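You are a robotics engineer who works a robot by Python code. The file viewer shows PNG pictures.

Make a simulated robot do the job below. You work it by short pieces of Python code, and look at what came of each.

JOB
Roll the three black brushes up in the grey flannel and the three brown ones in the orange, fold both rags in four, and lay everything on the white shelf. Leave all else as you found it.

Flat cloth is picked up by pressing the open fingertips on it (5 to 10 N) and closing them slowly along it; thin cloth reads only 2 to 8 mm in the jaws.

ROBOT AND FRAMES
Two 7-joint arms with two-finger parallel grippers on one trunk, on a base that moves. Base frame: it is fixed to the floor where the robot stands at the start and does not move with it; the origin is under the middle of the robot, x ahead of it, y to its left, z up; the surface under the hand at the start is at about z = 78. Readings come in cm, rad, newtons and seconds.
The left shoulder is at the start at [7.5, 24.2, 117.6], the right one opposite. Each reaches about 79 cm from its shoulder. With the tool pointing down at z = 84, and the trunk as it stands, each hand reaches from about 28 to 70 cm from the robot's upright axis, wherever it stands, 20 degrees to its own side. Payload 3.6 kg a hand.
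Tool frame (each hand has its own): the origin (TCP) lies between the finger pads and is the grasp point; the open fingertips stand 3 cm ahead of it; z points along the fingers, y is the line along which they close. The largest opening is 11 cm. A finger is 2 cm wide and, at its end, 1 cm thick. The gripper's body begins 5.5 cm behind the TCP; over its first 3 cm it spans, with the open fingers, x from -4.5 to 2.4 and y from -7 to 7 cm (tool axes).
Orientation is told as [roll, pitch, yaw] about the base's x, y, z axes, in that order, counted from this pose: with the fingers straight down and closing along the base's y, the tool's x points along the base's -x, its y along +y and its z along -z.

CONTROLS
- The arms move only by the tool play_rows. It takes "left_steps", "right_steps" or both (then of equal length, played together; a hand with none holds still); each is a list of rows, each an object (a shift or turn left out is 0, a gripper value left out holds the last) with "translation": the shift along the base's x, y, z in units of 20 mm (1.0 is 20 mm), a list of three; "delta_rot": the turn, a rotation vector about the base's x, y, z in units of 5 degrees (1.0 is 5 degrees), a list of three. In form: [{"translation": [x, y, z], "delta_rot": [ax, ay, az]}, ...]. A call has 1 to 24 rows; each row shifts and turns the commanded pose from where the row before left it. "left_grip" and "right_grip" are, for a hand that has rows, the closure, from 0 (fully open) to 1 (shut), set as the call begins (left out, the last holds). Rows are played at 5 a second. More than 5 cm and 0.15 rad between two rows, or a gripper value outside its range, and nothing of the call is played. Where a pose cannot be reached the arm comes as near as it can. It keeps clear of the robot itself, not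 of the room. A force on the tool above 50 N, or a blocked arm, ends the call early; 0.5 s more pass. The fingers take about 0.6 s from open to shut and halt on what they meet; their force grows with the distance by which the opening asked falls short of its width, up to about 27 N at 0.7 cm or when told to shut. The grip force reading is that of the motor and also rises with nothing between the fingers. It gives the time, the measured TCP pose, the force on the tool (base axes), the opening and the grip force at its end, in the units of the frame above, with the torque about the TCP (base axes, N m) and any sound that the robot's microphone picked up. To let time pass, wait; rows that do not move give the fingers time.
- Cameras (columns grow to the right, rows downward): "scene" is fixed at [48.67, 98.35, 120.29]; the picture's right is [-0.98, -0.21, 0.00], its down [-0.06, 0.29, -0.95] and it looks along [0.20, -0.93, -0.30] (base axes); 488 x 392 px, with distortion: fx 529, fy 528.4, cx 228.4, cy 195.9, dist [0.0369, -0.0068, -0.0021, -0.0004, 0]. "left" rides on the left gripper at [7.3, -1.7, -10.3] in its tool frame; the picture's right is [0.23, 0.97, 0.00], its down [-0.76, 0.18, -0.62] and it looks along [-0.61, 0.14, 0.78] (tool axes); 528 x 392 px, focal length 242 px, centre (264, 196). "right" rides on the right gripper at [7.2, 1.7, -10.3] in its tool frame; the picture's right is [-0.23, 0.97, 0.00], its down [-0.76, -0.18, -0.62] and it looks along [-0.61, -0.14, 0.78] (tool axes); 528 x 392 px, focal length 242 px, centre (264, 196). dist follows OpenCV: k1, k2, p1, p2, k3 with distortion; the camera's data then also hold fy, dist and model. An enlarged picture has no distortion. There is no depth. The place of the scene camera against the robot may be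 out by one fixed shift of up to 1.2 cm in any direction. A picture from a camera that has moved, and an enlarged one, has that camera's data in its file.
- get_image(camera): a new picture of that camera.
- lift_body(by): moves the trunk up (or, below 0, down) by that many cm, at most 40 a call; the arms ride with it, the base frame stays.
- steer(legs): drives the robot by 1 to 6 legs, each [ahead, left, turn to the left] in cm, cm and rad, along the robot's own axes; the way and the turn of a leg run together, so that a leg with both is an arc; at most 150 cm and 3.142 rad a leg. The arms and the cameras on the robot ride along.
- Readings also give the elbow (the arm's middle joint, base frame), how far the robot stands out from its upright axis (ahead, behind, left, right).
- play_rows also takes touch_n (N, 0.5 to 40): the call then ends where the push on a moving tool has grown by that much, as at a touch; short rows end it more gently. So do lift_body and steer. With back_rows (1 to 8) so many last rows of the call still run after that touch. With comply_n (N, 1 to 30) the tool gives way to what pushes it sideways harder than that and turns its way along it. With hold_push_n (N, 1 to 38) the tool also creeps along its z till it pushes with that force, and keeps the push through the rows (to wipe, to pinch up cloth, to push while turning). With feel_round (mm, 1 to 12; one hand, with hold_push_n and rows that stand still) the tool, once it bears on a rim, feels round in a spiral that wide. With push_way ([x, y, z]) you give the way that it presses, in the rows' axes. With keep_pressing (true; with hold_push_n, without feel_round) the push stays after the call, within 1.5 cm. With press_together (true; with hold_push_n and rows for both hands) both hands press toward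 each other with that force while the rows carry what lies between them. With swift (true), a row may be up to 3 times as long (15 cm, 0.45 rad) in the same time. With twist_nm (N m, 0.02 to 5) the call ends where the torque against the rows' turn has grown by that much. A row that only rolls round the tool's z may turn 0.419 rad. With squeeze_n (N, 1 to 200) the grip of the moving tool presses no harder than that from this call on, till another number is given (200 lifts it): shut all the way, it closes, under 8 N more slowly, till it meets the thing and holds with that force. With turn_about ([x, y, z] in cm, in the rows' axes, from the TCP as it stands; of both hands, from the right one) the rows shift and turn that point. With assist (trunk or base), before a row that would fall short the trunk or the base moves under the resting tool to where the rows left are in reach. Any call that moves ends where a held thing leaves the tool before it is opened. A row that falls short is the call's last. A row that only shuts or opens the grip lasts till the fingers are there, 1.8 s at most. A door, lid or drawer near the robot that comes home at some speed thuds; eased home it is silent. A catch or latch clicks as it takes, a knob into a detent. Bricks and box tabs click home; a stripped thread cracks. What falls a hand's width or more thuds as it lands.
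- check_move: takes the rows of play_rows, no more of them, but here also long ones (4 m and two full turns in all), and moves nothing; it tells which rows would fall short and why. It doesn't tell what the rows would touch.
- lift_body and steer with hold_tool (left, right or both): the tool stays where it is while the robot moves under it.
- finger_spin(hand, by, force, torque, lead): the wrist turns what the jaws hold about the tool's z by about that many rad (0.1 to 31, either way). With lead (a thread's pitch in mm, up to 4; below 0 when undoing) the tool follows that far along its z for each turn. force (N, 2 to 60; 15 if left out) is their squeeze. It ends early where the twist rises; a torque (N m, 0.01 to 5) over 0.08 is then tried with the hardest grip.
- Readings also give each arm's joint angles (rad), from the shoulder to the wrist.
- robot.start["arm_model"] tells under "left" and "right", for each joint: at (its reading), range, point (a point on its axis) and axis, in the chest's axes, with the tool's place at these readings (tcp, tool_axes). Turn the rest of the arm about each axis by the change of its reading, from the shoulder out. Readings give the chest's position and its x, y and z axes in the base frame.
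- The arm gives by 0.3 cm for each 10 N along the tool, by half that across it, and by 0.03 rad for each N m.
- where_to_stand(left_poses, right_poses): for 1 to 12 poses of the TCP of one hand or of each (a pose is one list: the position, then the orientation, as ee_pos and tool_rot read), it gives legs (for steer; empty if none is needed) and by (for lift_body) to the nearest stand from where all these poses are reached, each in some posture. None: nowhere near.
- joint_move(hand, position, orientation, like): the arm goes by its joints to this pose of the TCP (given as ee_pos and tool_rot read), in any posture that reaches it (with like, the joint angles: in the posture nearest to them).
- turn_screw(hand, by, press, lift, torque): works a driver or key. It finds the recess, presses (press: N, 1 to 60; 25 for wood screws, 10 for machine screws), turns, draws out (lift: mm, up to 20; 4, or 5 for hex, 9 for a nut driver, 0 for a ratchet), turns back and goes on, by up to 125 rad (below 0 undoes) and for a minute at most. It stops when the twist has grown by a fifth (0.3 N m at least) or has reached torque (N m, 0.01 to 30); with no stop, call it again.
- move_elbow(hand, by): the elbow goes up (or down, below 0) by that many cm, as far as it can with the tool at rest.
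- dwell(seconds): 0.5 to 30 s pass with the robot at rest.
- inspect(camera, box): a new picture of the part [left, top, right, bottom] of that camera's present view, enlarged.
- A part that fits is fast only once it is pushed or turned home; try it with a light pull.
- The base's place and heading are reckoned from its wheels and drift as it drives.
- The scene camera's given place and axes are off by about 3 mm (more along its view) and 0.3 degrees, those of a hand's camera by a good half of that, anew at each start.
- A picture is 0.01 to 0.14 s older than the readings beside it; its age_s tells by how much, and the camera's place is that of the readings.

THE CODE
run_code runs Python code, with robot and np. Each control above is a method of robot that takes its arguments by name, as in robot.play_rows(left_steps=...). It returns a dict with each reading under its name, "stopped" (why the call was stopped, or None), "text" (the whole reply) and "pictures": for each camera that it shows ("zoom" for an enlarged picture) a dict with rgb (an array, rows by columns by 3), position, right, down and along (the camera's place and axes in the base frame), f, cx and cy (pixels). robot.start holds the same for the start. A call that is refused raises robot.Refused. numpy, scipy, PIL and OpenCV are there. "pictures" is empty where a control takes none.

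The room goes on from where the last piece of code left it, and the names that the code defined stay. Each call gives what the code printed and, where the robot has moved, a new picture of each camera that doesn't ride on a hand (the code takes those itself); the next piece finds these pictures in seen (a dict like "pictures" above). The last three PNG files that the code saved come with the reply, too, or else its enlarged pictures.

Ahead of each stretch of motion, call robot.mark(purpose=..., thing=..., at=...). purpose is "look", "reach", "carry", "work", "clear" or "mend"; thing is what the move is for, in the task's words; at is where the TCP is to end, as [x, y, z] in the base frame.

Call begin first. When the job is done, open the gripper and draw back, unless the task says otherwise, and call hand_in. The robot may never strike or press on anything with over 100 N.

Request:
begin()

```text
The code runs in /workdir/runs/start0.
t: 0.0
left_ee_pos: [52.92, 21.03, 99.17]
left_tool_rot: [0.002, -0.007, -0.004]
left_force: [0.0, 0.0, 0.0]
left_torque: [0.0, 0.0, 0.0]
left_opening: 11.02
left_finger_force: 0.0
left_joint angles: [1.511, 0.681, -1.241, 1.637, 2.189, -2.208, 1.689]
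left_elbow: [33.12, 41.7, 112.9]
right_ee_pos: [46.27, -18.71, 97.29]
right_tool_rot: [-0.002, 0.009, -0.002]
right_force: [0.0, 0.0, 0.0]
right_torque: [0.0, 0.0, 0.0]
right_opening: 11.02
right_finger_force: 0.1
right_joint angles: [1.82, 0.763, -1.73, 1.92, -2.077, 1.765, -2.536]
right_elbow: [32.0, -43.59, 119.39]
trunk travel left (down, up): [-29.2, 47.1]
robot x, y, heading: [0.25, 0.11, 0.003]
stands out: [58.0, 27.0, 49.0, 50.0]
chest position: [5.64, -0.02, 117.84]
chest axes: [[0.9879, 0.0, -0.1554], [0.0, 1.0, 0.0], [0.1554, 0.0, 0.9879]]
at 0 s; pictures: scene
```

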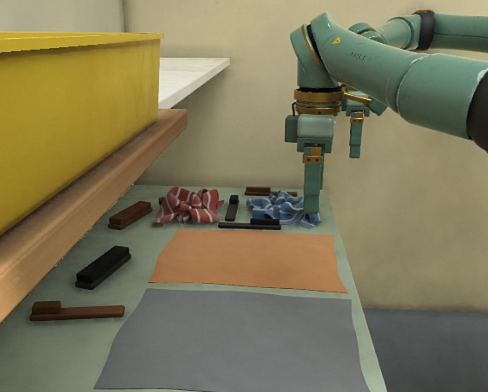

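```python
from PIL import Image
import json
def save(p,name,scale=1):
    im=Image.fromarray(p['rgb'])
    if scale!=1: im=im.resize((int(im.width*scale),int(im.height*scale)),Image.LANCZOS)
    im.save(name)
print(robot.start.keys())
print(robot.start['arm_model'])
P0={}
for c in ['scene','left','right']:
    r=robot.get_image(camera=c)
    P0[c]=r['pictures'][c]
    print(c,{k:v for k,v in P0[c].items() if k!='rgb'})
    save(P0[c],c+'.png',2)
```

```text
dict_keys(['stopped', 'text', 't', 'left_ee_pos', 'left_tool_rot', 'left_force', 'left_torque', 'left_opening', 'left_finger_force', 'left_joint angles', 'left_elbow', 'right_ee_pos', 'right_tool_rot', 'right_force', 'right_torque', 'right_opening', 'right_finger_force', 'right_joint angles', 'right_elbow', 'trunk travel left (down, up)', 'robot x, y, heading', 'stands out', 'chest position', 'chest axes', 'pictures', 'arm_model'])
{'left': {'at': [1.51076, 0.68068, -1.24145, 1.63729, 2.18864, -2.20837, 1.68983], 'range': [[-1.15192, 2.96706], [-0.40143, 2.56563], [-2.56563, 2.56563], [0.03491, 2.51327], [-2.86234, 2.86234], [-2.86234, 2.86234], [-3.00197, 3.00197]], 'point': [[1.93, 17.37, 0.02], [1.93, 24.17, 0.02], [9.19, 30.06, -0.41], [27.92, 41.66, -0.58], [35.46, 36.2, 2.01], [46.44, 21.01, 7.69], [47.34, 21.02, 2.27]], 'axis': [[0.0, -1.0, 0.0], [0.0593, 0.0, 0.9982], [-0.7758, -0.6293, 0.0461], [0.1471, -0.2514, -0.9566], [-0.5606, 0.7756, -0.29], [-0.9294, 0.1054, 0.3538], [-0.1628, -0.0016, 0.9867]], 'slides': [False, False, False, False, False, False, False], 'tcp': [49.54, 21.04, -11.05], 'tool_axes': [[-0.9867, 0.0039, -0.1628], [0.0036, 1.0, 0.0022], [0.1628, 0.0016, -0.9867]]}, 'right': {'at': [1.82108, 0.76236, -1.72962, 1.92021, -2.07624, 1.76383, -2.53579], 'range': [[-1.15192, 2.96706], [-0.40143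, 2.56563], [-2.56563, 2.56563], [0.03491, 2.51327], [-2.86234, 2.86234], [-2.86234, 2.86234], [-3.00197, 3.00197]], 'point': [[1.93, -17.37, 0.02], [1.93, -24.17, 0.02], [8.48, -30.64, 1.7], [25.83, -43.64, 5.67], [32.29, -36.45, 5.75], [40.47, -18.68, 4.84], [41.28, -18.69, -0.6]], 'axis': [[0.0, -1.0, 0.0], [0.2483, 0.0, -0.9687], [0.7006, -0.6906, 0.1795], [-0.1393, 0.1144, 0.9836], [0.4177, 0.9074, -0.0464], [-0.4129, 0.7123, -0.5676], [0.1467, -0.001, -0.9892]], 'slides': [False, False, False, False, False, False, False], 'tcp': [43.26, -18.7, -13.96], 'tool_axes': [[-0.9892, 0.0019, -0.1467], [0.002, 1.0, -0.0007], [0.1467, -0.001, -0.9892]]}}
scene {'position': array([ 48.67,  98.35, 120.29]), 'right': array([-0.9767, -0.2145,  0.    ]), 'down': array([-0.0644,  0.2932, -0.9539]), 'along': array([ 0.2046, -0.9317, -0.3002]), 'f': 529.0, 'cx': 228.4, 'cy': 195.9, 'fy': 528.4, 'dist': array([ 0.0369, -0.0068, -0.0021, -0.0004,  0.    ]), 'model': 'radial', 'age_s': 0.124}
left {'position': array([ 45.55,  19.38, 109.41]), 'right': array([-2.254e-01,  9.742e-01, -2.000e-04]), 'down': array([0.7569, 0.1753, 0.6296]), 'along': array([ 0.6135,  0.1417, -0.777 ]), 'f': 242.3, 'cx': 264.0, 'cy': 196.0, 'age_s': 0.105}
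right {'position': array([ 39.03, -16.86, 107.68]), 'right': array([ 0.227 ,  0.9739, -0.0029]), 'down': array([ 0.7666, -0.1768,  0.6173]), 'along': array([ 0.6006, -0.1424, -0.7867]), 'f': 242.3, 'cx': 264.0, 'cy': 196.0, 'age_s': 0.093}
at 0 s; pictures: scene.png, left.png, right.png
```

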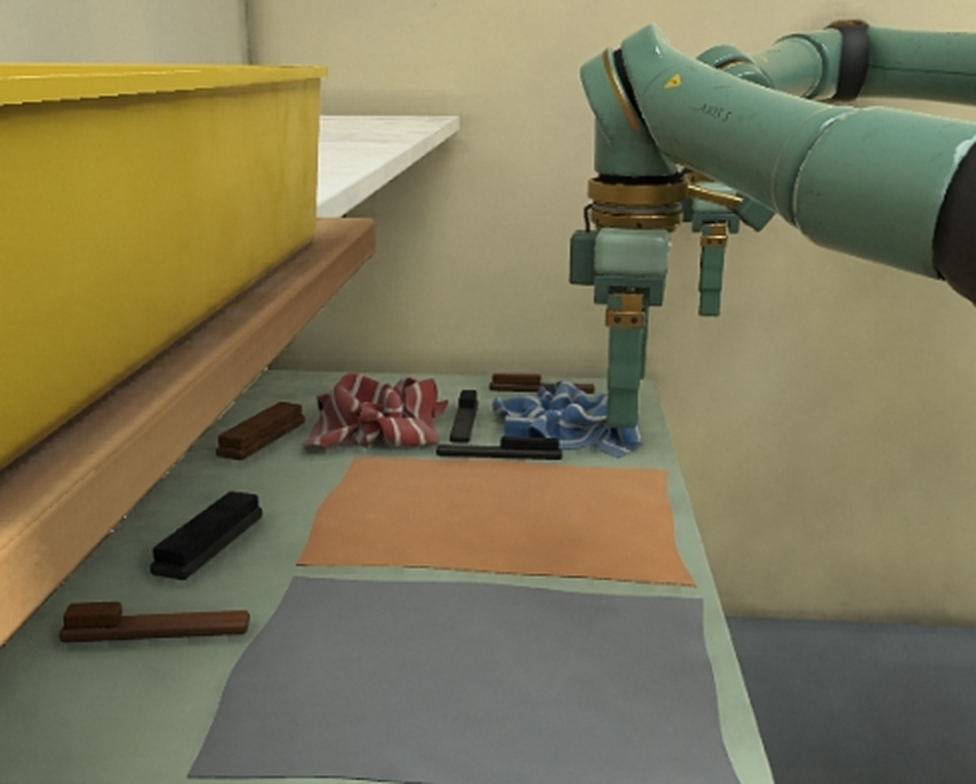

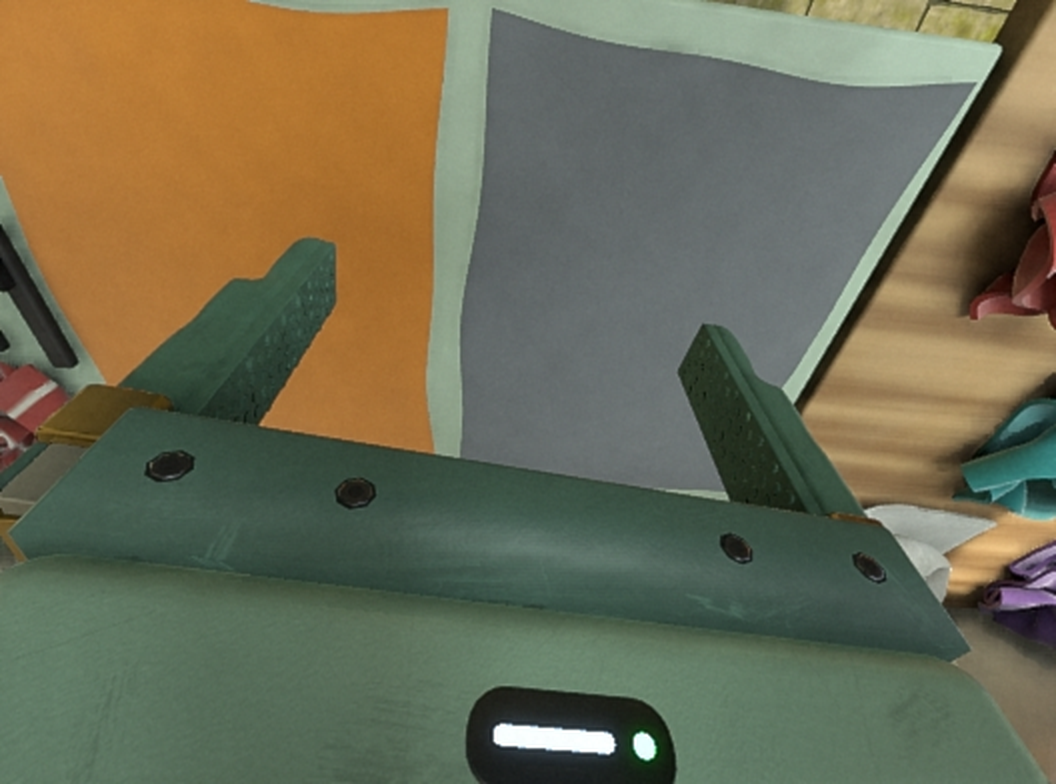

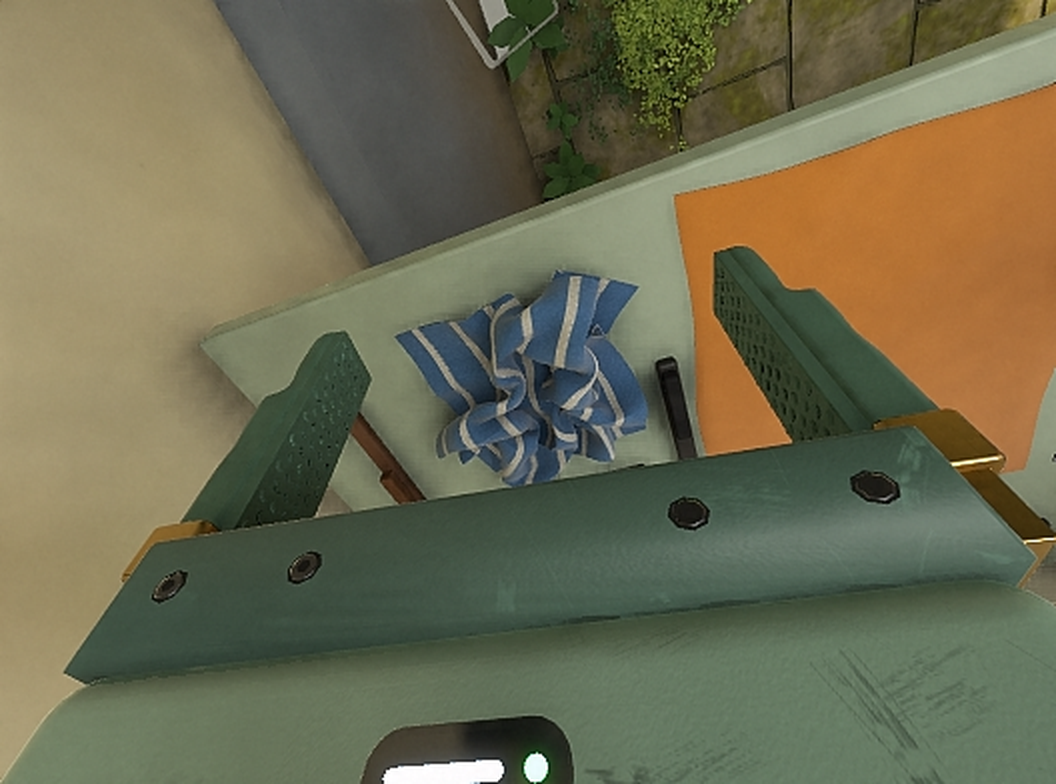

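```python
import cv2
from scipy.spatial.transform import Rotation as Rot
np.set_printoptions(precision=2,suppress=True,linewidth=150)
def ray(p,u,v):
    f=p['f'];fy=p.get('fy',f)
    if 'dist' in p and p['dist'] is not None:
        K=np.array([[f,0,p['cx']],[0,fy,p['cy']],[0,0,1.]])
        x,y=cv2.undistortPoints(np.array([[[u,v]]],float),K,np.array(p['dist'],float))[0,0]
    else: x=(u-p['cx'])/f;y=(v-p['cy'])/fy
    d=np.array(p['along'])+x*np.array(p['right'])+y*np.array(p['down'])
    return np.array(p['position'],float),d/np.linalg.norm(d)
def onz(p,u,v,z=78):
    o,d=ray(p,u,v);return o+d*(z-o[2])/d[2]
def proj(p,X):
    X=np.atleast_2d(np.array(X,float))-np.array(p['position'])
    z=X@np.array(p['along']);x=X@np.array(p['right'])/z;y=X@np.array(p['down'])/z
    if 'dist' in p and p['dist'] is not None:
        k1,k2,p1,p2,k3=p['dist'];r2=x*x+y*y;g=1+k1*r2+k2*r2**2+k3*r2**3
        x,y=x*g+2*p1*x*y+p2*(r2+2*x*x),y*g+p1*(r2+2*y*y)+2*p2*x*y
    uv=np.stack([p['cx']+p['f']*x,p['cy']+p.get('fy',p['f'])*y],-1)
    uv[z<=0]=-1e4
    return uv
def tri(*obs):
    A=np.zeros((3,3));b=np.zeros(3);R=[]
    for p,u,v in obs:
        o,d=ray(p,u,v);M=np.eye(3)-np.outer(d,d);A+=M;b+=M@o;R.append((o,M))
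    X=np.linalg.solve(A,b)
    return X,[round(float(np.linalg.norm(M@(X-o))),2) for o,M in R]
def ortho(p,xr,yr,z=78,s=10,name=None,grid=5):
    # image: up = +x, left = +y
    xs=np.arange(xr[1],xr[0],-1/s);ys=np.arange(yr[1],yr[0],-1/s)
    X,Y=np.meshgrid(xs,ys,indexing='ij')
    uv=proj(p,np.stack([X.ravel(),Y.ravel(),np.full(X.size,z)],-1)).reshape(X.shape+(2,)).astype(np.float32)
    im=cv2.remap(np.ascontiguousarray(p['rgb']),uv[...,0],uv[...,1],cv2.INTER_CUBIC)
    if grid:
        ov=im.copy()
        for x in np.arange(np.ceil(xr[0]/grid)*grid,xr[1],grid):
            r=int(round((xr[1]-x)*s));cv2.line(ov,(0,r),(im.shape[1],r),(255,255,255),1)
        for y in np.arange(np.ceil(yr[0]/grid)*grid,yr[1],grid):
            c=int(round((yr[1]-y)*s));cv2.line(ov,(c,0),(c,im.shape[0]),(255,255,255),1)
        im=cv2.addWeighted(ov,.25,im,.75,0)
        for x in np.arange(np.ceil(xr[0]/grid)*grid,xr[1],grid):
            r=int(round((xr[1]-x)*s));cv2.putText(im,'%g'%x,(2,r+4),0,.4,(255,255,0),1)
        for y in np.arange(np.ceil(yr[0]/grid)*grid,yr[1],grid):
            c=int(round((yr[1]-y)*s));cv2.putText(im,'%g'%y,(c-8,12),0,.4,(255,255,0),1)
    if name: Image.fromarray(im).save(name)
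    return im
S=P0['scene'];L=P0['left'];R=P0['right']
print('orange near-left',tri((S,696/2,586/2),(L,448/2,9/2)))
print('grey near-right',tri((S,702/2,599/2),(L,492/2,9/2)))
print('orange near right',tri((S,667/2,469/2),(R,675/2,195/2)))
print('table corner',tri((S,657/2,380/2),(R,200/2,345/2)))
ortho(S,(25,100),(-60,55),name='o_s.png')
ortho(L,(25,100),(-60,55),name='o_l.png')
ortho(R,(25,100),(-60,55),name='o_r.png')
```

```text
orange near-left (array([46.53, 15.49, 77.8 ]), [0.33, 0.33])
grey near-right (array([46.03, 17.68, 77.79]), [0.32, 0.32])
orange near right (array([ 49.31, -10.44,  78.04]), [0.06, 0.06])
table corner (array([ 51.87, -44.24,  78.06]), [0.21, 0.21])
at 0 s; pictures: o_s.png, o_l.png, o_r.png
```

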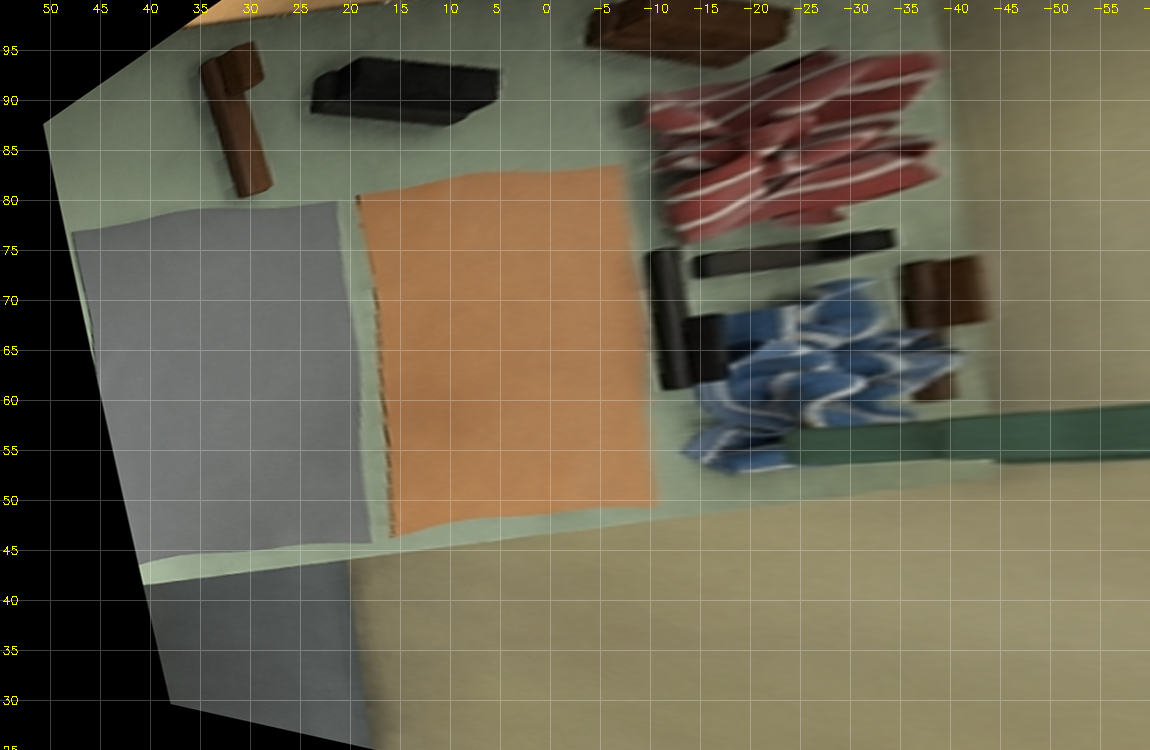

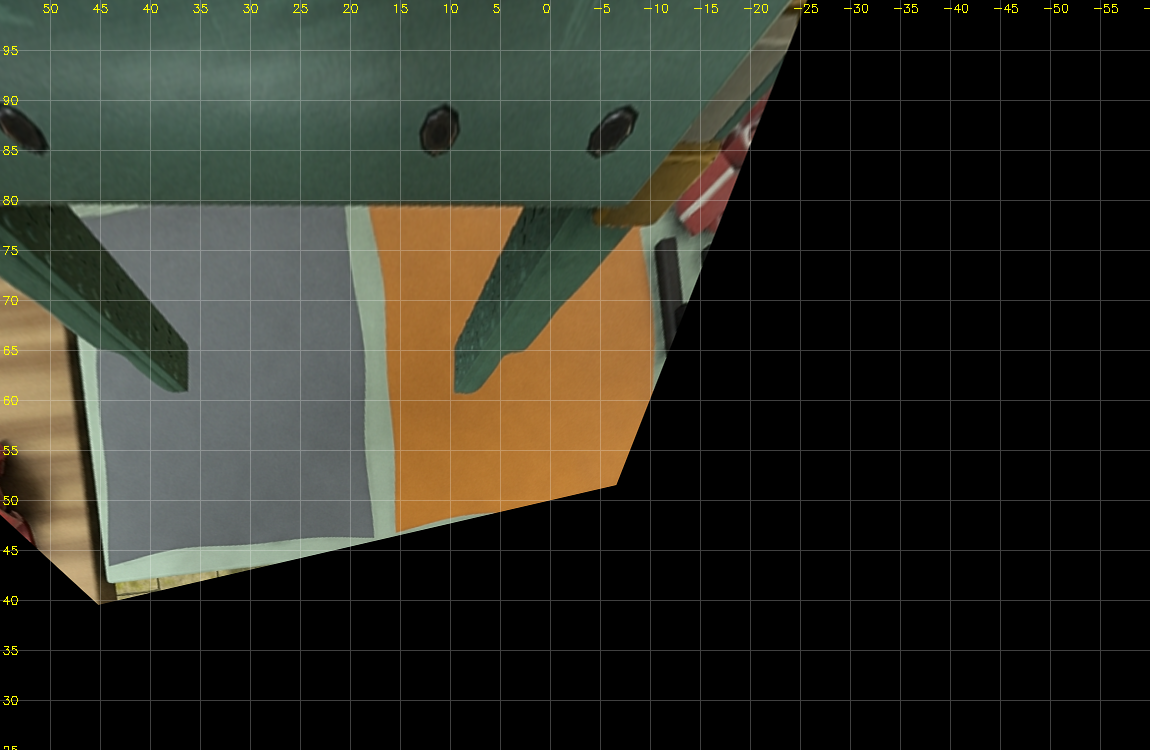

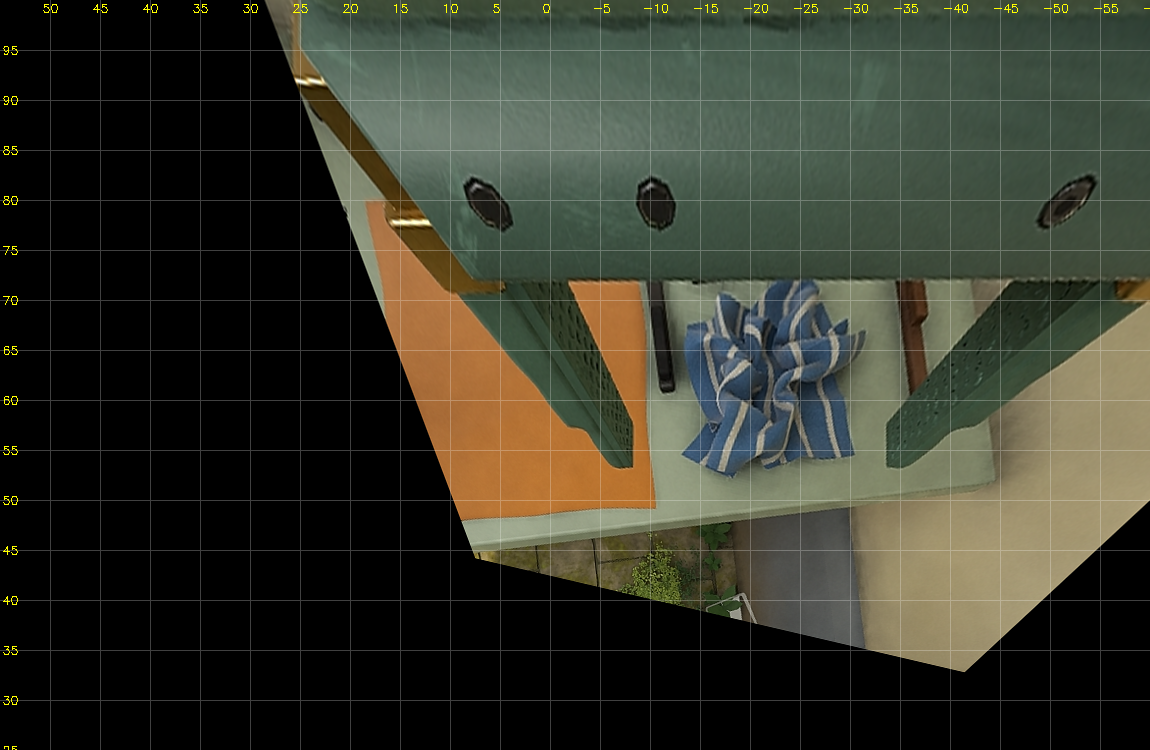

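```python
Z={}
for n,b in [('a',[0,0,260,200]),('b',[90,160,340,260]),('c',[0,180,200,392])]:
    r=robot.inspect(camera='scene',box=b);Z[n]=r['pictures']['zoom'];print(Z[n]['rgb'].shape,{k:v for k,v in Z[n].items() if k!='rgb'})
    save(Z[n],'z%s.png'%n,1.5)
```

```text
(392, 488, 3) {'position': array([ 48.67,  98.35, 120.29]), 'right': array([-0.98, -0.21,  0.  ]), 'down': array([-0.06,  0.29, -0.95]), 'along': array([ 0.2 , -0.93, -0.3 ]), 'f': 999.0, 'cx': 428.3, 'cy': 375.6, 'age_s': 0.124}
(392, 488, 3) {'position': array([ 48.67,  98.35, 120.29]), 'right': array([-0.98, -0.21,  0.  ]), 'down': array([-0.06,  0.29, -0.95]), 'along': array([ 0.2 , -0.93, -0.3 ]), 'f': 1034.9, 'cx': 269.8, 'cy': 168.1, 'age_s': 0.124}
(392, 488, 3) {'position': array([ 48.67,  98.35, 120.29]), 'right': array([-0.98, -0.21,  0.  ]), 'down': array([-0.06,  0.29, -0.95]), 'along': array([ 0.2 , -0.93, -0.3 ]), 'f': 979.1, 'cx': 479.9, 'cy': 29.3, 'age_s': 0.124}
at 0 s; pictures: za.png, zb.png, zc.png
```

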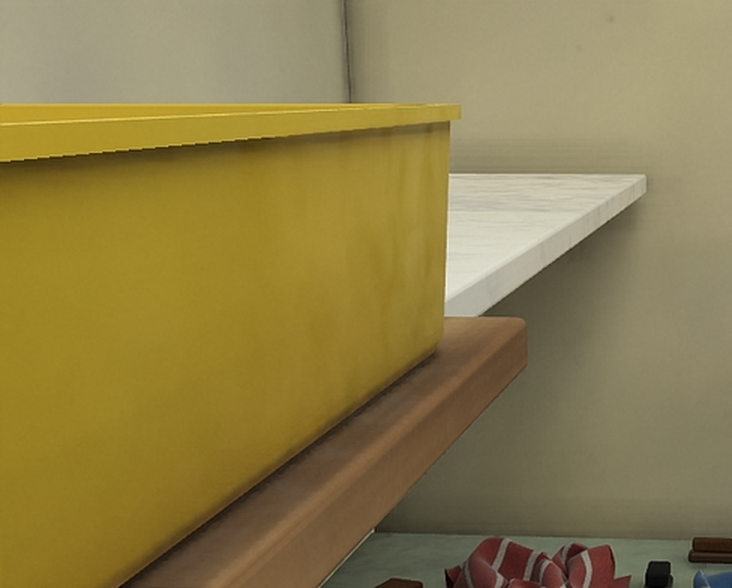

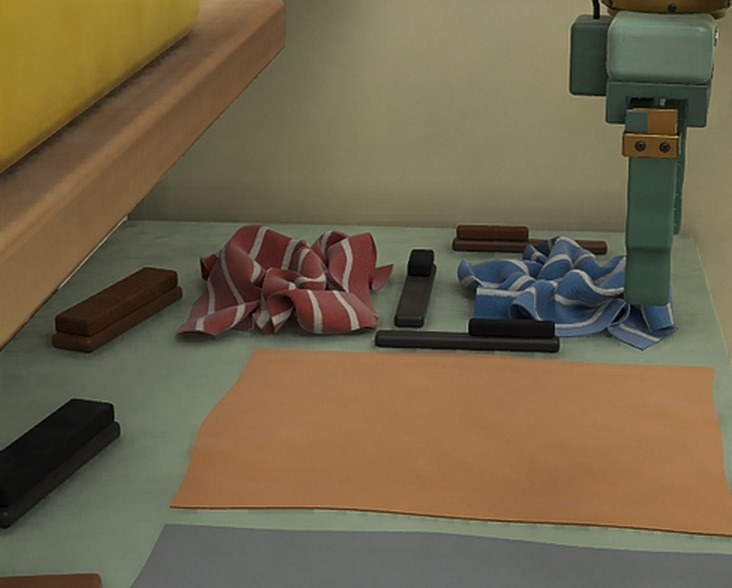

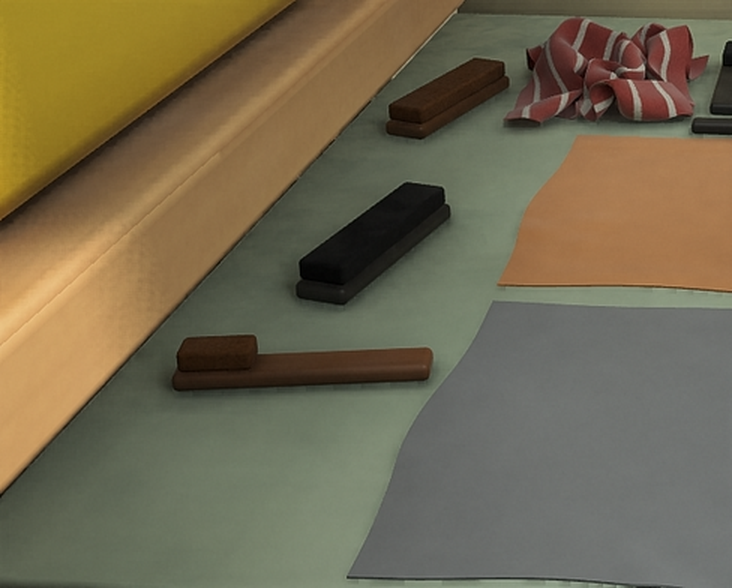

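```python
a=onz(L,1000/2,47/2);b=onz(R,203/2,345/2);print(a,b)
v=(a-b);v/=np.linalg.norm(v);u=np.array([v[1],-v[0],0]);print(u,v,np.degrees(np.arctan2(u[1],u[0])))
def onplane(p,uu,vv,n,c):
    o,d=ray(p,uu,vv);return o+d*(c-n@o)/(n@d)
print('table v range',v@a,v@b,'u front',u@a,u@b)
Za=Z['a']
for off in (0,-2,3):
    c=v@b+off
    for nm,px in [('shelf top front',(646,175)),('shelf bottom front',(646,190)),('wall corner',(350,100)),('table back',(375,533))]:
        X=onplane(Za,px[0]/1.5,px[1]/1.5,v,c);print(off,nm,X,'u',round(u@X,1))
X=onplane(Za,646/1.5,175/1.5,v,v@b)
Y=onz(Za,447/1.5,297/1.5,X[2]);print(Y,u@Y,v@Y)
for off in (45,50,55):
  for nm,px in [('brown top',(526,320)),('brown bot',(526,365)),('bin top',(461,105))]:
    X=onplane(Za,px[0]/1.5,px[1]/1.5,v,off-5);print(off-5,nm,X,'u',round(u@X,1))
r=robot.inspect(camera='right',box=[180,120,360,260]);save(r['pictures']['zoom'],'z1.png',2)
r=robot.inspect(camera='left',box=[350,0,528,330]);save(r['pictures']['zoom'],'z2.png',2)
```

```text
[41.84 44.13 78.  ] [ 52.17 -44.21  78.  ]
[0.99 0.12 0.  ] [-0.12  0.99  0.  ] 6.673271792741874
table v range 38.97386869650938 -49.976327289876615 u front 46.68132292556523 46.68132292556523
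0 shelf top front [ 78.95 -41.08 112.97] u 73.6
0 shelf bottom front [ 78.95 -41.08 111.62] u 73.6
0 wall corner [106.35 -37.87 119.57] u 101.2
0 table back [106.27 -37.88  77.75] u 101.1
-2 shelf top front [ 79.38 -43.04 112.86] u 73.8
-2 shelf bottom front [ 79.38 -43.04 111.5 ] u 73.8
-2 wall corner [107.16 -39.79 119.56] u 101.8
-2 table back [107.08 -39.8   77.15] u 101.7
3 shelf top front [ 78.31 -38.13 113.12] u 73.4
3 shelf bottom front [ 78.31 -38.13 111.8 ] u 73.4
3 wall corner [105.13 -35.   119.58] u 100.3
3 table back [105.05 -35.01  78.65] u 100.3
[ 67.93  44.76 112.97] 72.66717301519266 36.559951148484394
40 brown top [ 63.96  47.76 112.66] u 69.1
40 brown bot [ 64.    47.76 111.07] u 69.1
40 bin top [ 66.    47.99 119.87] u 71.1
45 brown top [ 62.49  52.62 113.39] u 68.2
45 brown bot [ 62.53  52.62 111.95] u 68.2
45 bin top [ 64.33  52.83 119.91] u 70.0
50 brown top [ 61.02  57.48 114.12] u 67.3
50 brown bot [ 61.05  57.48 112.84] u 67.3
50 bin top [ 62.67  57.67 119.95] u 68.9
at 0 s; pictures: z1.png, z2.png
```

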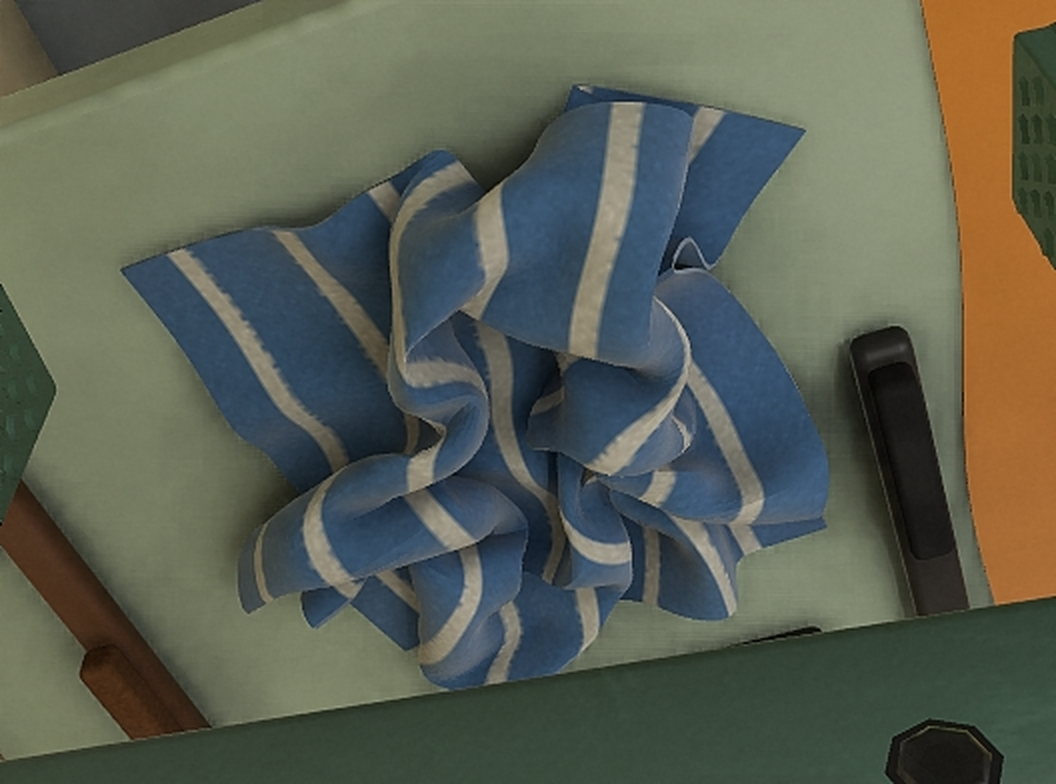

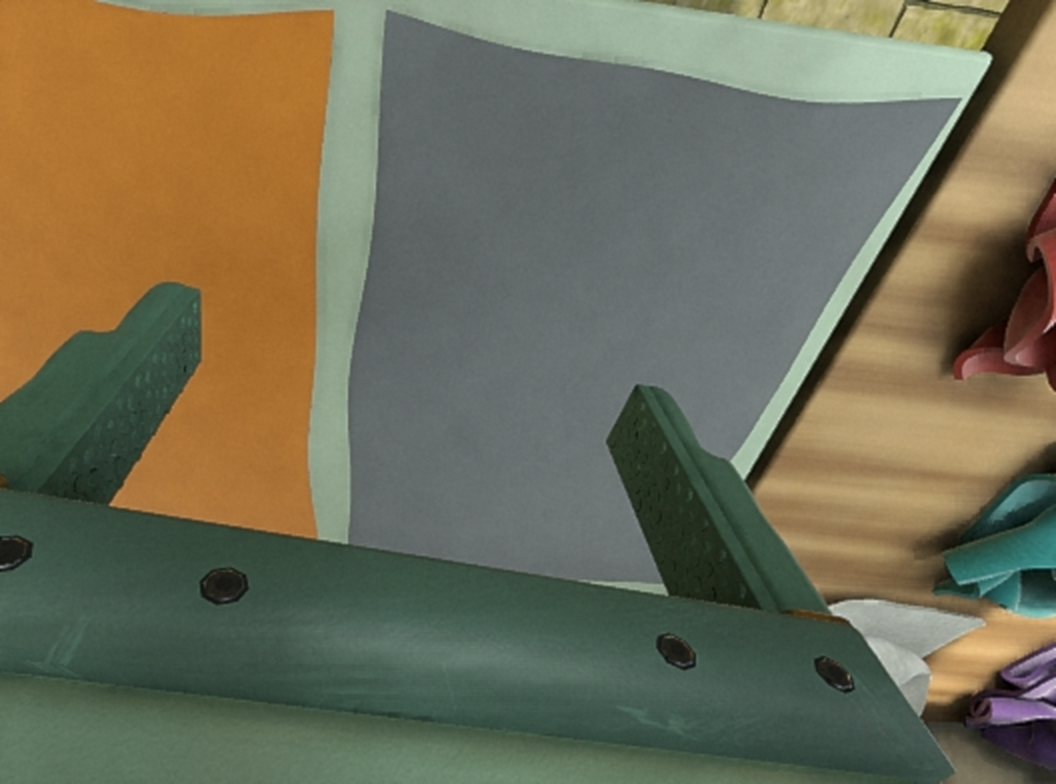

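```python
U=u.copy();V=v.copy();TH=np.arctan2(U[1],U[0])
def T(X): X=np.array(X,float);return np.array([U@X,V@X,X[2]])
def B(t): return U*t[0]+V*t[1]+np.array([0,0,t[2]])
for px in [(470,30),(510,90),(540,195)]: print('wall foot',T(onz(R,px[0]/2,px[1]/2,0)))
c=T(onz(R,510/2,90/2,0))[1]
for px in [(215,0),(365,265)]: print('band top R',T(onplane(R,px[0]/2,px[1]/2,V,c)))
for px in [(730,617),(975,627)]: print('band top S',T(onplane(S,px[0]/2,px[1]/2,V,c)))
for cc in (-50,-53,-56,-60):
    print(cc,T(onplane(R,365/2,265/2,V,cc)),T(onplane(S,730/2,617/2,V,cc)))
Z={}
for n,b in [('a',[20,280,140,350]),('b',[60,225,150,305]),('c',[95,180,175,245]),('d',[205,175,305,245])]:
    r=robot.inspect(camera='scene',box=b);Z[n]=r['pictures']['zoom']
im=np.vstack([np.hstack([Z['a']['rgb'],Z['b']['rgb']]),np.hstack([Z['c']['rgb'],Z['d']['rgb']])])
Image.fromarray(im).save('z.png')
```

```text
wall foot [ 35.6  -32.17   0.  ]
wall foot [ 46.52 -28.75   0.  ]
wall foot [ 66.61 -29.62   0.  ]
band top R [ 33.87 -28.75  91.83]
band top R [ 41.24 -28.75  92.24]
band top S [ 37.55 -28.75  53.61]
band top S [  8.56 -28.75  54.  ]
-50 [ 53.84 -50.    48.31] [ 33.64 -50.    41.88]
-53 [ 55.62 -53.    42.11] [ 33.09 -53.    40.22]
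-56 [ 57.4  -56.    35.91] [ 32.54 -56.    38.57]
-60 [ 59.78 -60.    27.64] [ 31.8  -60.    36.36]
at 0 s; pictures: z.png
```

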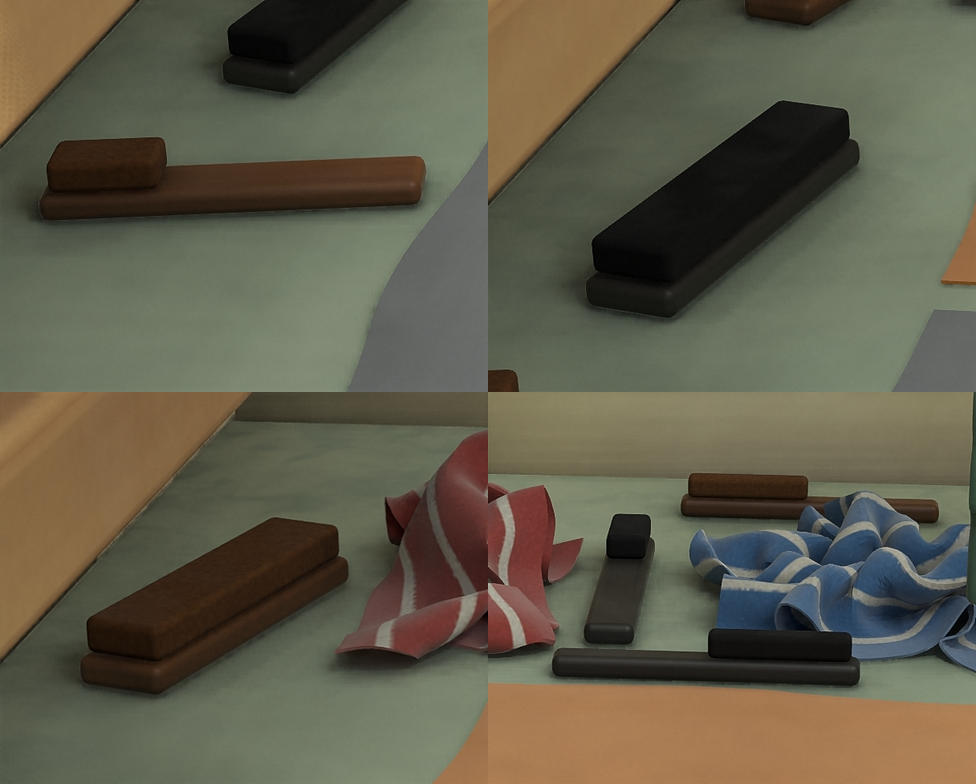

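```python
r=robot.inspect(camera='right',box=[90,0,330,170]);save(r['pictures']['zoom'],'z1.png',2)
r=robot.inspect(camera='scene',box=[320,230,488,392]);save(r['pictures']['zoom'],'z2.png',1.5)
r=robot.inspect(camera='left',box=[330,0,528,100]);save(r['pictures']['zoom'],'z3.png',1.5)
print(robot.start['text'])
```

```text
t: 0.0
left_ee_pos: [52.92, 21.03, 99.17]
left_tool_rot: [0.002, -0.007, -0.004]
left_force: [0.0, 0.0, 0.0]
left_torque: [0.0, 0.0, 0.0]
left_opening: 11.02
left_finger_force: 0.0
left_joint angles: [1.511, 0.681, -1.241, 1.637, 2.189, -2.208, 1.689]
left_elbow: [33.12, 41.7, 112.9]
right_ee_pos: [46.27, -18.71, 97.29]
right_tool_rot: [-0.002, 0.009, -0.002]
right_force: [0.0, 0.0, 0.0]
right_torque: [0.0, 0.0, 0.0]
right_opening: 11.02
right_finger_force: 0.1
right_joint angles: [1.82, 0.763, -1.73, 1.92, -2.077, 1.765, -2.536]
right_elbow: [32.0, -43.59, 119.39]
trunk travel left (down, up): [-29.2, 47.1]
robot x, y, heading: [0.25, 0.11, 0.003]
stands out: [58.0, 27.0, 49.0, 50.0]
chest position: [5.64, -0.02, 117.84]
chest axes: [[0.9879, 0.0, -0.1554], [0.0, 1.0, 0.0], [0.1554, 0.0, 0.9879]]
at 0 s; pictures: z1.png, z2.png, z3.png
```

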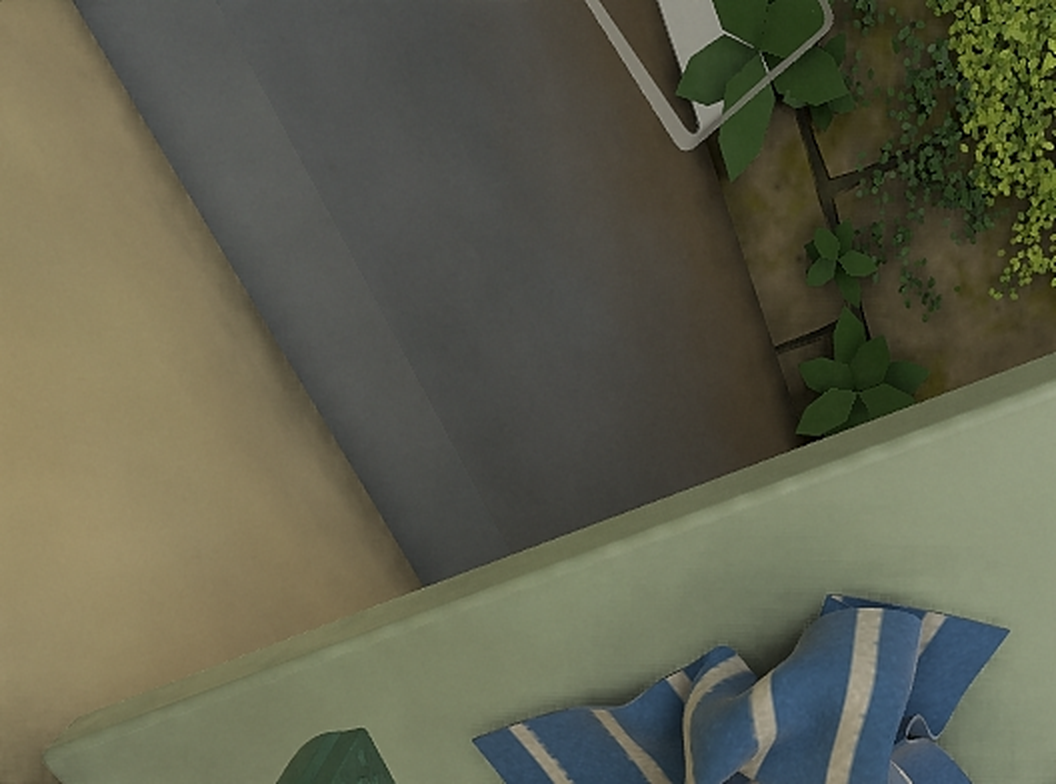

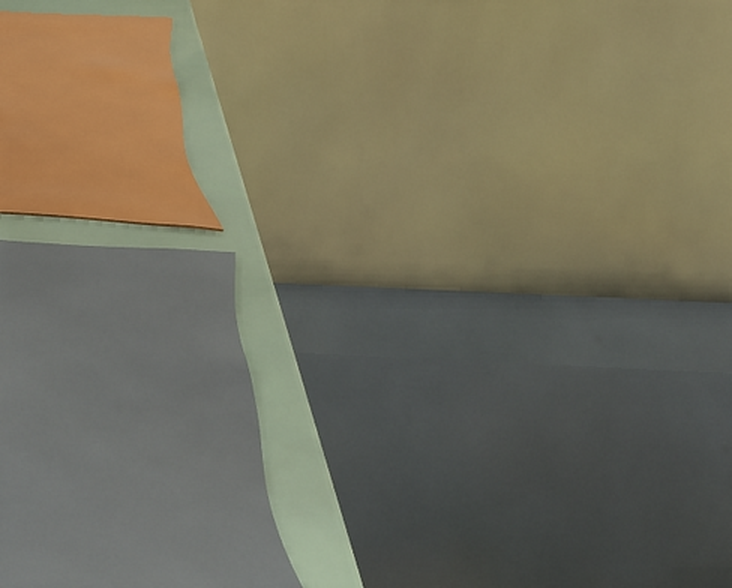

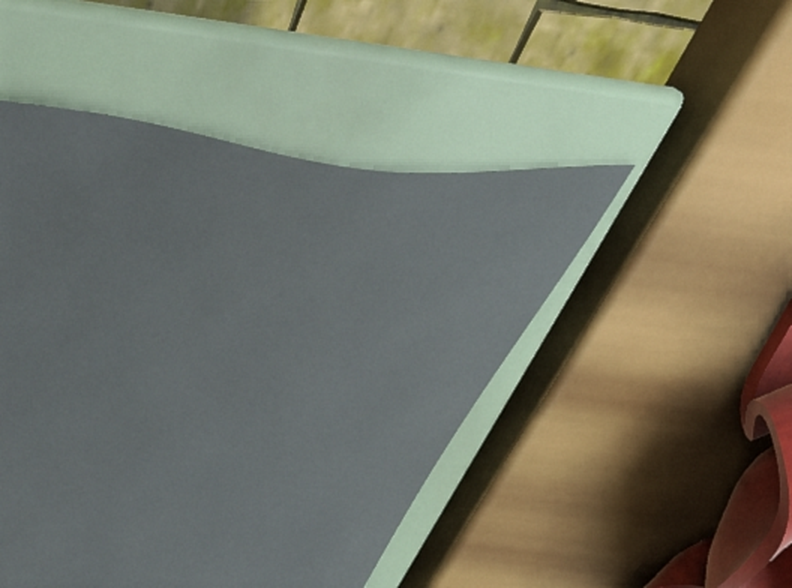

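```python
def t_(p,uu,vv,z): return T(onz(p,uu,vv,z))
print('brown dauber A: base front-bottom', t_(Z['a'],42,219,78),t_(Z['a'],420,204,78),'top back',t_(Z['a'],424,157,79.1))
print('black big: bottom', t_(Z['b'],587-488,304,78),t_(Z['b'],672-488,317,78),t_(Z['b'],859-488,165,78))
print(' top', [t_(Z['b'],a-488,b,80.5) for a,b in [(592,240),(672,251),(849,110),(779,100)]])
print('brown big: bottom', t_(Z['c'],82,683-392,78),t_(Z['c'],160,694-392,78),t_(Z['c'],348,580-392,78))
print(' top', [t_(Z['c'],a,b-392,80.5) for a,b in [(87,620),(157,628),(338,527),(272,517)]])
print('black long: ', t_(Z['d'],553-488,677-392,78),t_(Z['d'],859-488,685-392,78))
print('black short: ', t_(Z['d'],584-488,642-392,78),t_(Z['d'],633-488,644-392,78),t_(Z['d'],655-488,540-392,79.1))
print('brown long: ', t_(Z['d'],681-488,517-392,78),t_(Z['d'],938-488,522-392,78))
def orthoT(p,ur,vr,z=78,s=10,name=None,grid=5):
    q=dict(p)
    for k in ('position','right','down','along'): q[k]=T(p[k])
    return ortho(q,ur,vr,z,s,name,grid)
orthoT(S,(40,105),(-56,46),name='o_s.png')
for nm,(p,a,b) in {'g nl':(L,976/2,83/2),'g nr':(L,492/2,9/2),'g fl':(S,188/2,776/2),'g fr':(S,295/2,577/2),'o nl':(L,448/2,9/2),'o nr':(R,675/2,195/2),'o fl':(S,298/2,565/2),'o fr':(S,354/2,459/2)}.items(): print(nm,t_(p,a,b,78.1))
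def Rtool(rpy): return Rot.from_euler('xyz',rpy).as_matrix()@np.diag([-1.,1,-1])
def rpy_of(M): return Rot.from_matrix(M@np.diag([-1.,1,-1])).as_euler('xyz')
for uu,vv,hand in [(95,-22,'r'),(92,5,'l'),(90,22,'l'),(63,-43,'r')]:
    for pitch in (0,-0.5):
        pose=list(B([uu,vv,81.3]))+[0,pitch,TH]
        r=robot.where_to_stand(**{('left_poses' if hand=='l' else 'right_poses'):[pose]});print(uu,vv,pitch,r['text'])
```

```text
brown dauber A: base front-bottom [96.68 24.2  78.  ] [83.03 21.76 78.  ] top back [83.27 20.19 79.1 ]
black big: bottom [94.06 12.96 78.  ] [90.76 13.61 78.  ] [87.78  0.46 78.  ]
 top [array([93.65, 12.97, 80.5 ]), array([90.59, 13.53, 80.5 ]), array([87.94,  0.82, 80.5 ]), array([90.96,  0.12, 80.5 ])]
brown big: bottom [ 97.37 -15.04  78.  ] [ 94.17 -14.23  78.  ] [ 90.32 -27.43  78.  ]
 top [array([ 97.  , -15.01,  80.5 ]), array([ 94.19, -14.43,  80.5 ]), array([ 90.43, -26.68,  80.5 ]), array([ 93.4 , -27.68,  80.5 ])]
black long:  [ 72.98 -17.52  78.  ] [ 59.08 -17.9   78.  ]
black short:  [ 72.06 -22.26  78.  ] [ 69.73 -22.22  78.  ] [ 69.71 -34.84  79.1 ]
brown long:  [ 68.89 -42.44  78.  ] [ 54.93 -42.92  78.  ]
g nl [48.32 38.75 78.1 ]
g nr [48.08 12.18 78.1 ]
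g fl [81.7  38.69 78.1 ]
g fr [81.59 12.42 78.1 ]
o nl [48.32  9.96 78.1 ]
o nr [ 47.67 -16.1   78.1 ]
o fl [81.88 10.2  78.1 ]
o fr [ 81.95 -15.59  78.1 ]
95 -22 0 legs: [[30.0, 7.5, 0.0], [0.0, 0.0, 0.524]]
by: -10.0
95 -22 -0.5 legs: [[15.0, 0.0, 0.0], [0.0, 0.0, 0.524]]
by: -20.0
92 5 0 legs: [[22.5, 0.0, 0.0], [0.0, 0.0, -0.524]]
by: -10.0
92 5 -0.5 legs: [[15.0, 0.0, 0.0], [0.0, 0.0, -0.262]]
by: -20.0
90 22 0 legs: [[22.5, 7.5, 0.0], [0.0, 0.0, -0.262]]
by: -10.0
90 22 -0.5 legs: [[15.0, 0.0, 0.0]]
by: -20.0
63 -43 0 legs: [[7.5, 0.0, 0.0]]
by: -20.0
63 -43 -0.5 legs: []
by: -20.0
at 0 s; pictures: scene, o_s.png
```

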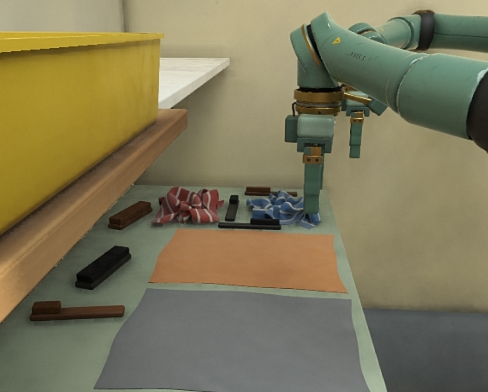

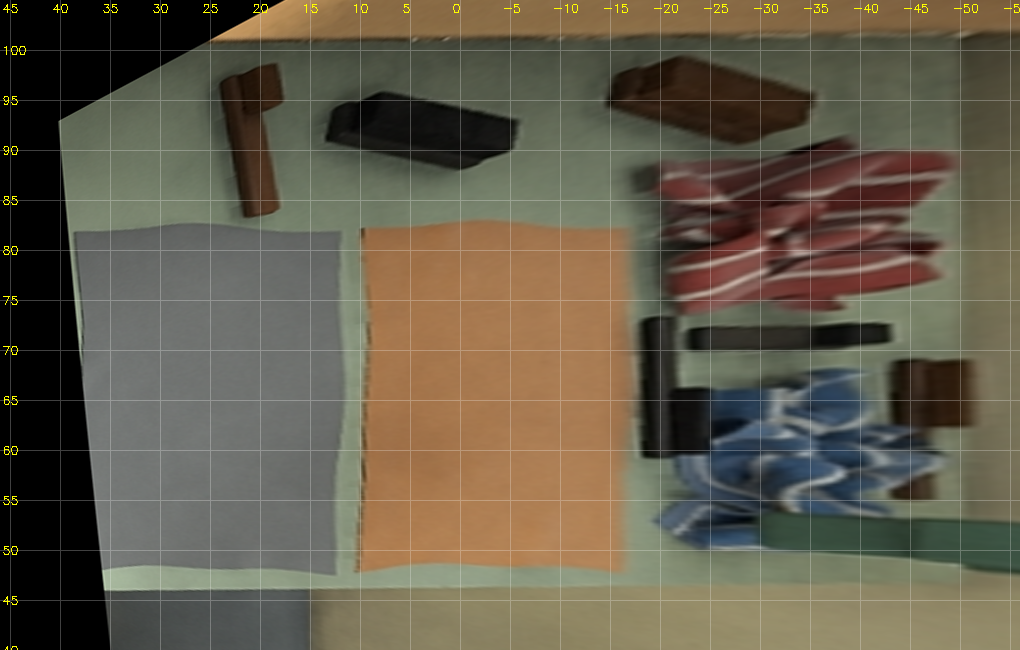

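```python
AM=robot.start['arm_model']
def fk_chest(hand,q):
    m=AM[hand];Rm=np.eye(3);t=np.zeros(3);pts=[];axs=[]
    for i in range(7):
        p=np.array(m['point'][i]);a=np.array(m['axis'][i],float);a/=np.linalg.norm(a)
        pts.append(Rm@p+t);axs.append(Rm@a)
        Ri=Rot.from_rotvec(a*(q[i]-m['at'][i])).as_matrix()
        t=Rm@(p-Ri@p)+t;Rm=Rm@Ri
    return np.array(pts),np.array(axs),Rm@np.array(m['tcp'])+t,Rm@np.array(m['tool_axes']).T
def chest_of(r): return np.array(r['chest position'],float),np.array(r['chest axes'],float).T
def fk(hand,q,ch):
    pts,axs,p,M=fk_chest(hand,q);c,C=ch
    return pts@C.T+c,axs@C.T,C@p+c,C@M
st=robot.start;ch=chest_of(st)
for h in ('left','right'):
    pts,axs,p,M=fk(h,st[h+'_joint angles'],ch);print(h,p,rpy_of(M));print(pts)
r=robot.check_move(right_steps=[{'translation':[5,0,-5],'delta_rot':[0,0,18]}]);print(r)
r=robot.check_move(right_steps=[{'translation':[-5,0,-7],'delta_rot':[0,0,18]},{'translation':[-5,0,0]},{'translation':[8,15,0]},{'translation':[0,10,0]},{'translation':[15,-15,0]}]);print(r)
```

```text
left [52.87 21.03 99.25] [ 0.   -0.01 -0.  ]
[[  7.55  17.35 117.56]
 [  7.55  24.15 117.56]
 [ 14.65  30.04 116.01]
 [ 33.13  41.65 112.94]
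 [ 40.98  36.19 114.33]
 [ 52.72  21.01 118.24]
 [ 52.77  21.02 112.75]]
right [ 46.19 -18.77  97.27] [-0.    0.01 -0.  ]
[[  7.55 -17.39 117.56]
 [  7.55 -24.19 117.56]
 [ 14.28 -30.66 118.19]
 [ 32.03 -43.68 119.4 ]
 [ 38.43 -36.49 118.46]
 [ 46.38 -18.73 116.28]
 [ 46.33 -18.75 110.78]]
{'stopped': None, 'text': 'right hand would fall short: row 1 (row 1: joint 7 at its end (1 is at the shoulder); short by 9.3 cm and 1.03 rad; another posture of the arm reaches the last pose; with assist the robot looks for a place from which the rows are in reach)', 'right hand would fall short': 'row 1 (row 1: joint 7 at its end (1 is at the shoulder); short by 9.3 cm and 1.03 rad; another posture of the arm reaches the last pose; with assist the robot looks for a place from which the rows are in reach)', 'pictures': {}}
{'stopped': None, 'text': 'right hand would fall short: row 1, 2, 3, 4, 5 (row 1: joint 3, 7 at its end (1 is at the shoulder); short by 4.6 cm and 0.419 rad; no clear posture reaches the last pose from here; it does with the base 10.0 cm ahead and 0.0 to the left and the trunk moved by -15.0; with assist the robot looks for a place from which the rows are in reach)', 'right hand would fall short': 'row 1, 2, 3, 4, 5 (row 1: joint 3, 7 at its end (1 is at the shoulder); short by 4.6 cm and 0.419 rad; no clear posture reaches the last pose from here; it does with the base 10.0 cm ahead and 0.0 to the left and the trunk moved by -15.0; with assist the robot looks for a place from which the rows are in reach)', 'pictures': {}}
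at 0 s; pictures: scene
```

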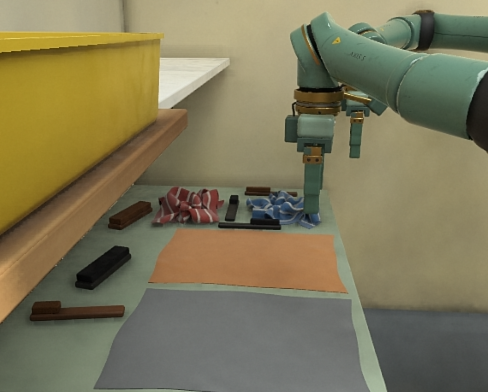

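```python
from scipy.optimize import least_squares
def Rt(yaw,lean=0,leandir=0):
    # yaw (deg, table axes); lean (deg): fingers lean toward table direction leandir (deg; 0=+u)
    M=Rot.from_euler('z',TH+np.radians(yaw)).as_matrix()@np.diag([-1.,1,-1])
    a=TH+np.radians(leandir);ax=np.array([np.sin(a),-np.cos(a),0])
    return Rot.from_rotvec(ax*np.radians(lean)).as_matrix()@M
def swivel(hand,pts):
    s,e,w=pts[1],pts[3],pts[5];n=(w-s)/np.linalg.norm(w-s)
    dn=np.array([0,0,-1.]);dn=dn-n*(dn@n);dn/=np.linalg.norm(dn)
    out=np.cross(dn,n)*(-1 if hand=='left' else 1)
    ee=e-s;return np.degrees(np.arctan2(ee@out,ee@dn))
def ik(hand,p,M,ch,q0,sw=None,lim=True,w0=0.02):
    rg=np.array(AM[hand]['range']);q0=np.clip(np.array(q0,float),rg[:,0]+1e-3,rg[:,1]-1e-3) if lim else np.array(q0,float)
    def f(q):
        pts,axs,pp,MM=fk(hand,q,ch)
        e=[pp-p,20*Rot.from_matrix(MM@M.T).as_rotvec(),w0*(q-q0)]
        if sw is not None: e.append([0.02*(swivel(hand,pts)-sw)])
        return np.concatenate(e)
    s=least_squares(f,q0,bounds=(rg[:,0],rg[:,1]) if lim else (-np.inf,np.inf))
    return s.x,float(np.linalg.norm(s.fun[:6]))
for h in ('left','right'): print(h,swivel(h,fk(h,st[h+'_joint angles'],ch)[0]))
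def chest_at(uu,vv,z,pitch,head=0):
    C=Rot.from_euler('ZY',[TH+np.radians(head),pitch]).as_matrix();return B([uu,vv,z]),C
qR=np.array(st['right_joint angles']);qL=np.array(st['left_joint angles'])
p,M=fk('right',qR,ch)[2:]
rng=np.random.default_rng(0);sols=[]
for i in range(30):
    q0=qR.copy();q0[4:]=rng.uniform(-2.8,2.8,3)
    q,e=ik('right',p,M,ch,q0,sw=swivel('right',fk('right',qR,ch)[0]),w0=1e-4)
    if e<.05 and not any(np.abs(q-s).max()<.1 for s in sols): sols.append(q)
print(sols)
```

```text
left 75.45425559886647
right 96.3842074500718
[array([ 1.82,  0.76, -1.73,  1.92,  2.16, -1.77,  1.7 ]), array([ 1.82,  0.76, -1.73,  1.92, -2.08,  1.76, -2.54])]
at 0 s; pictures: none, as the robot has not moved
```

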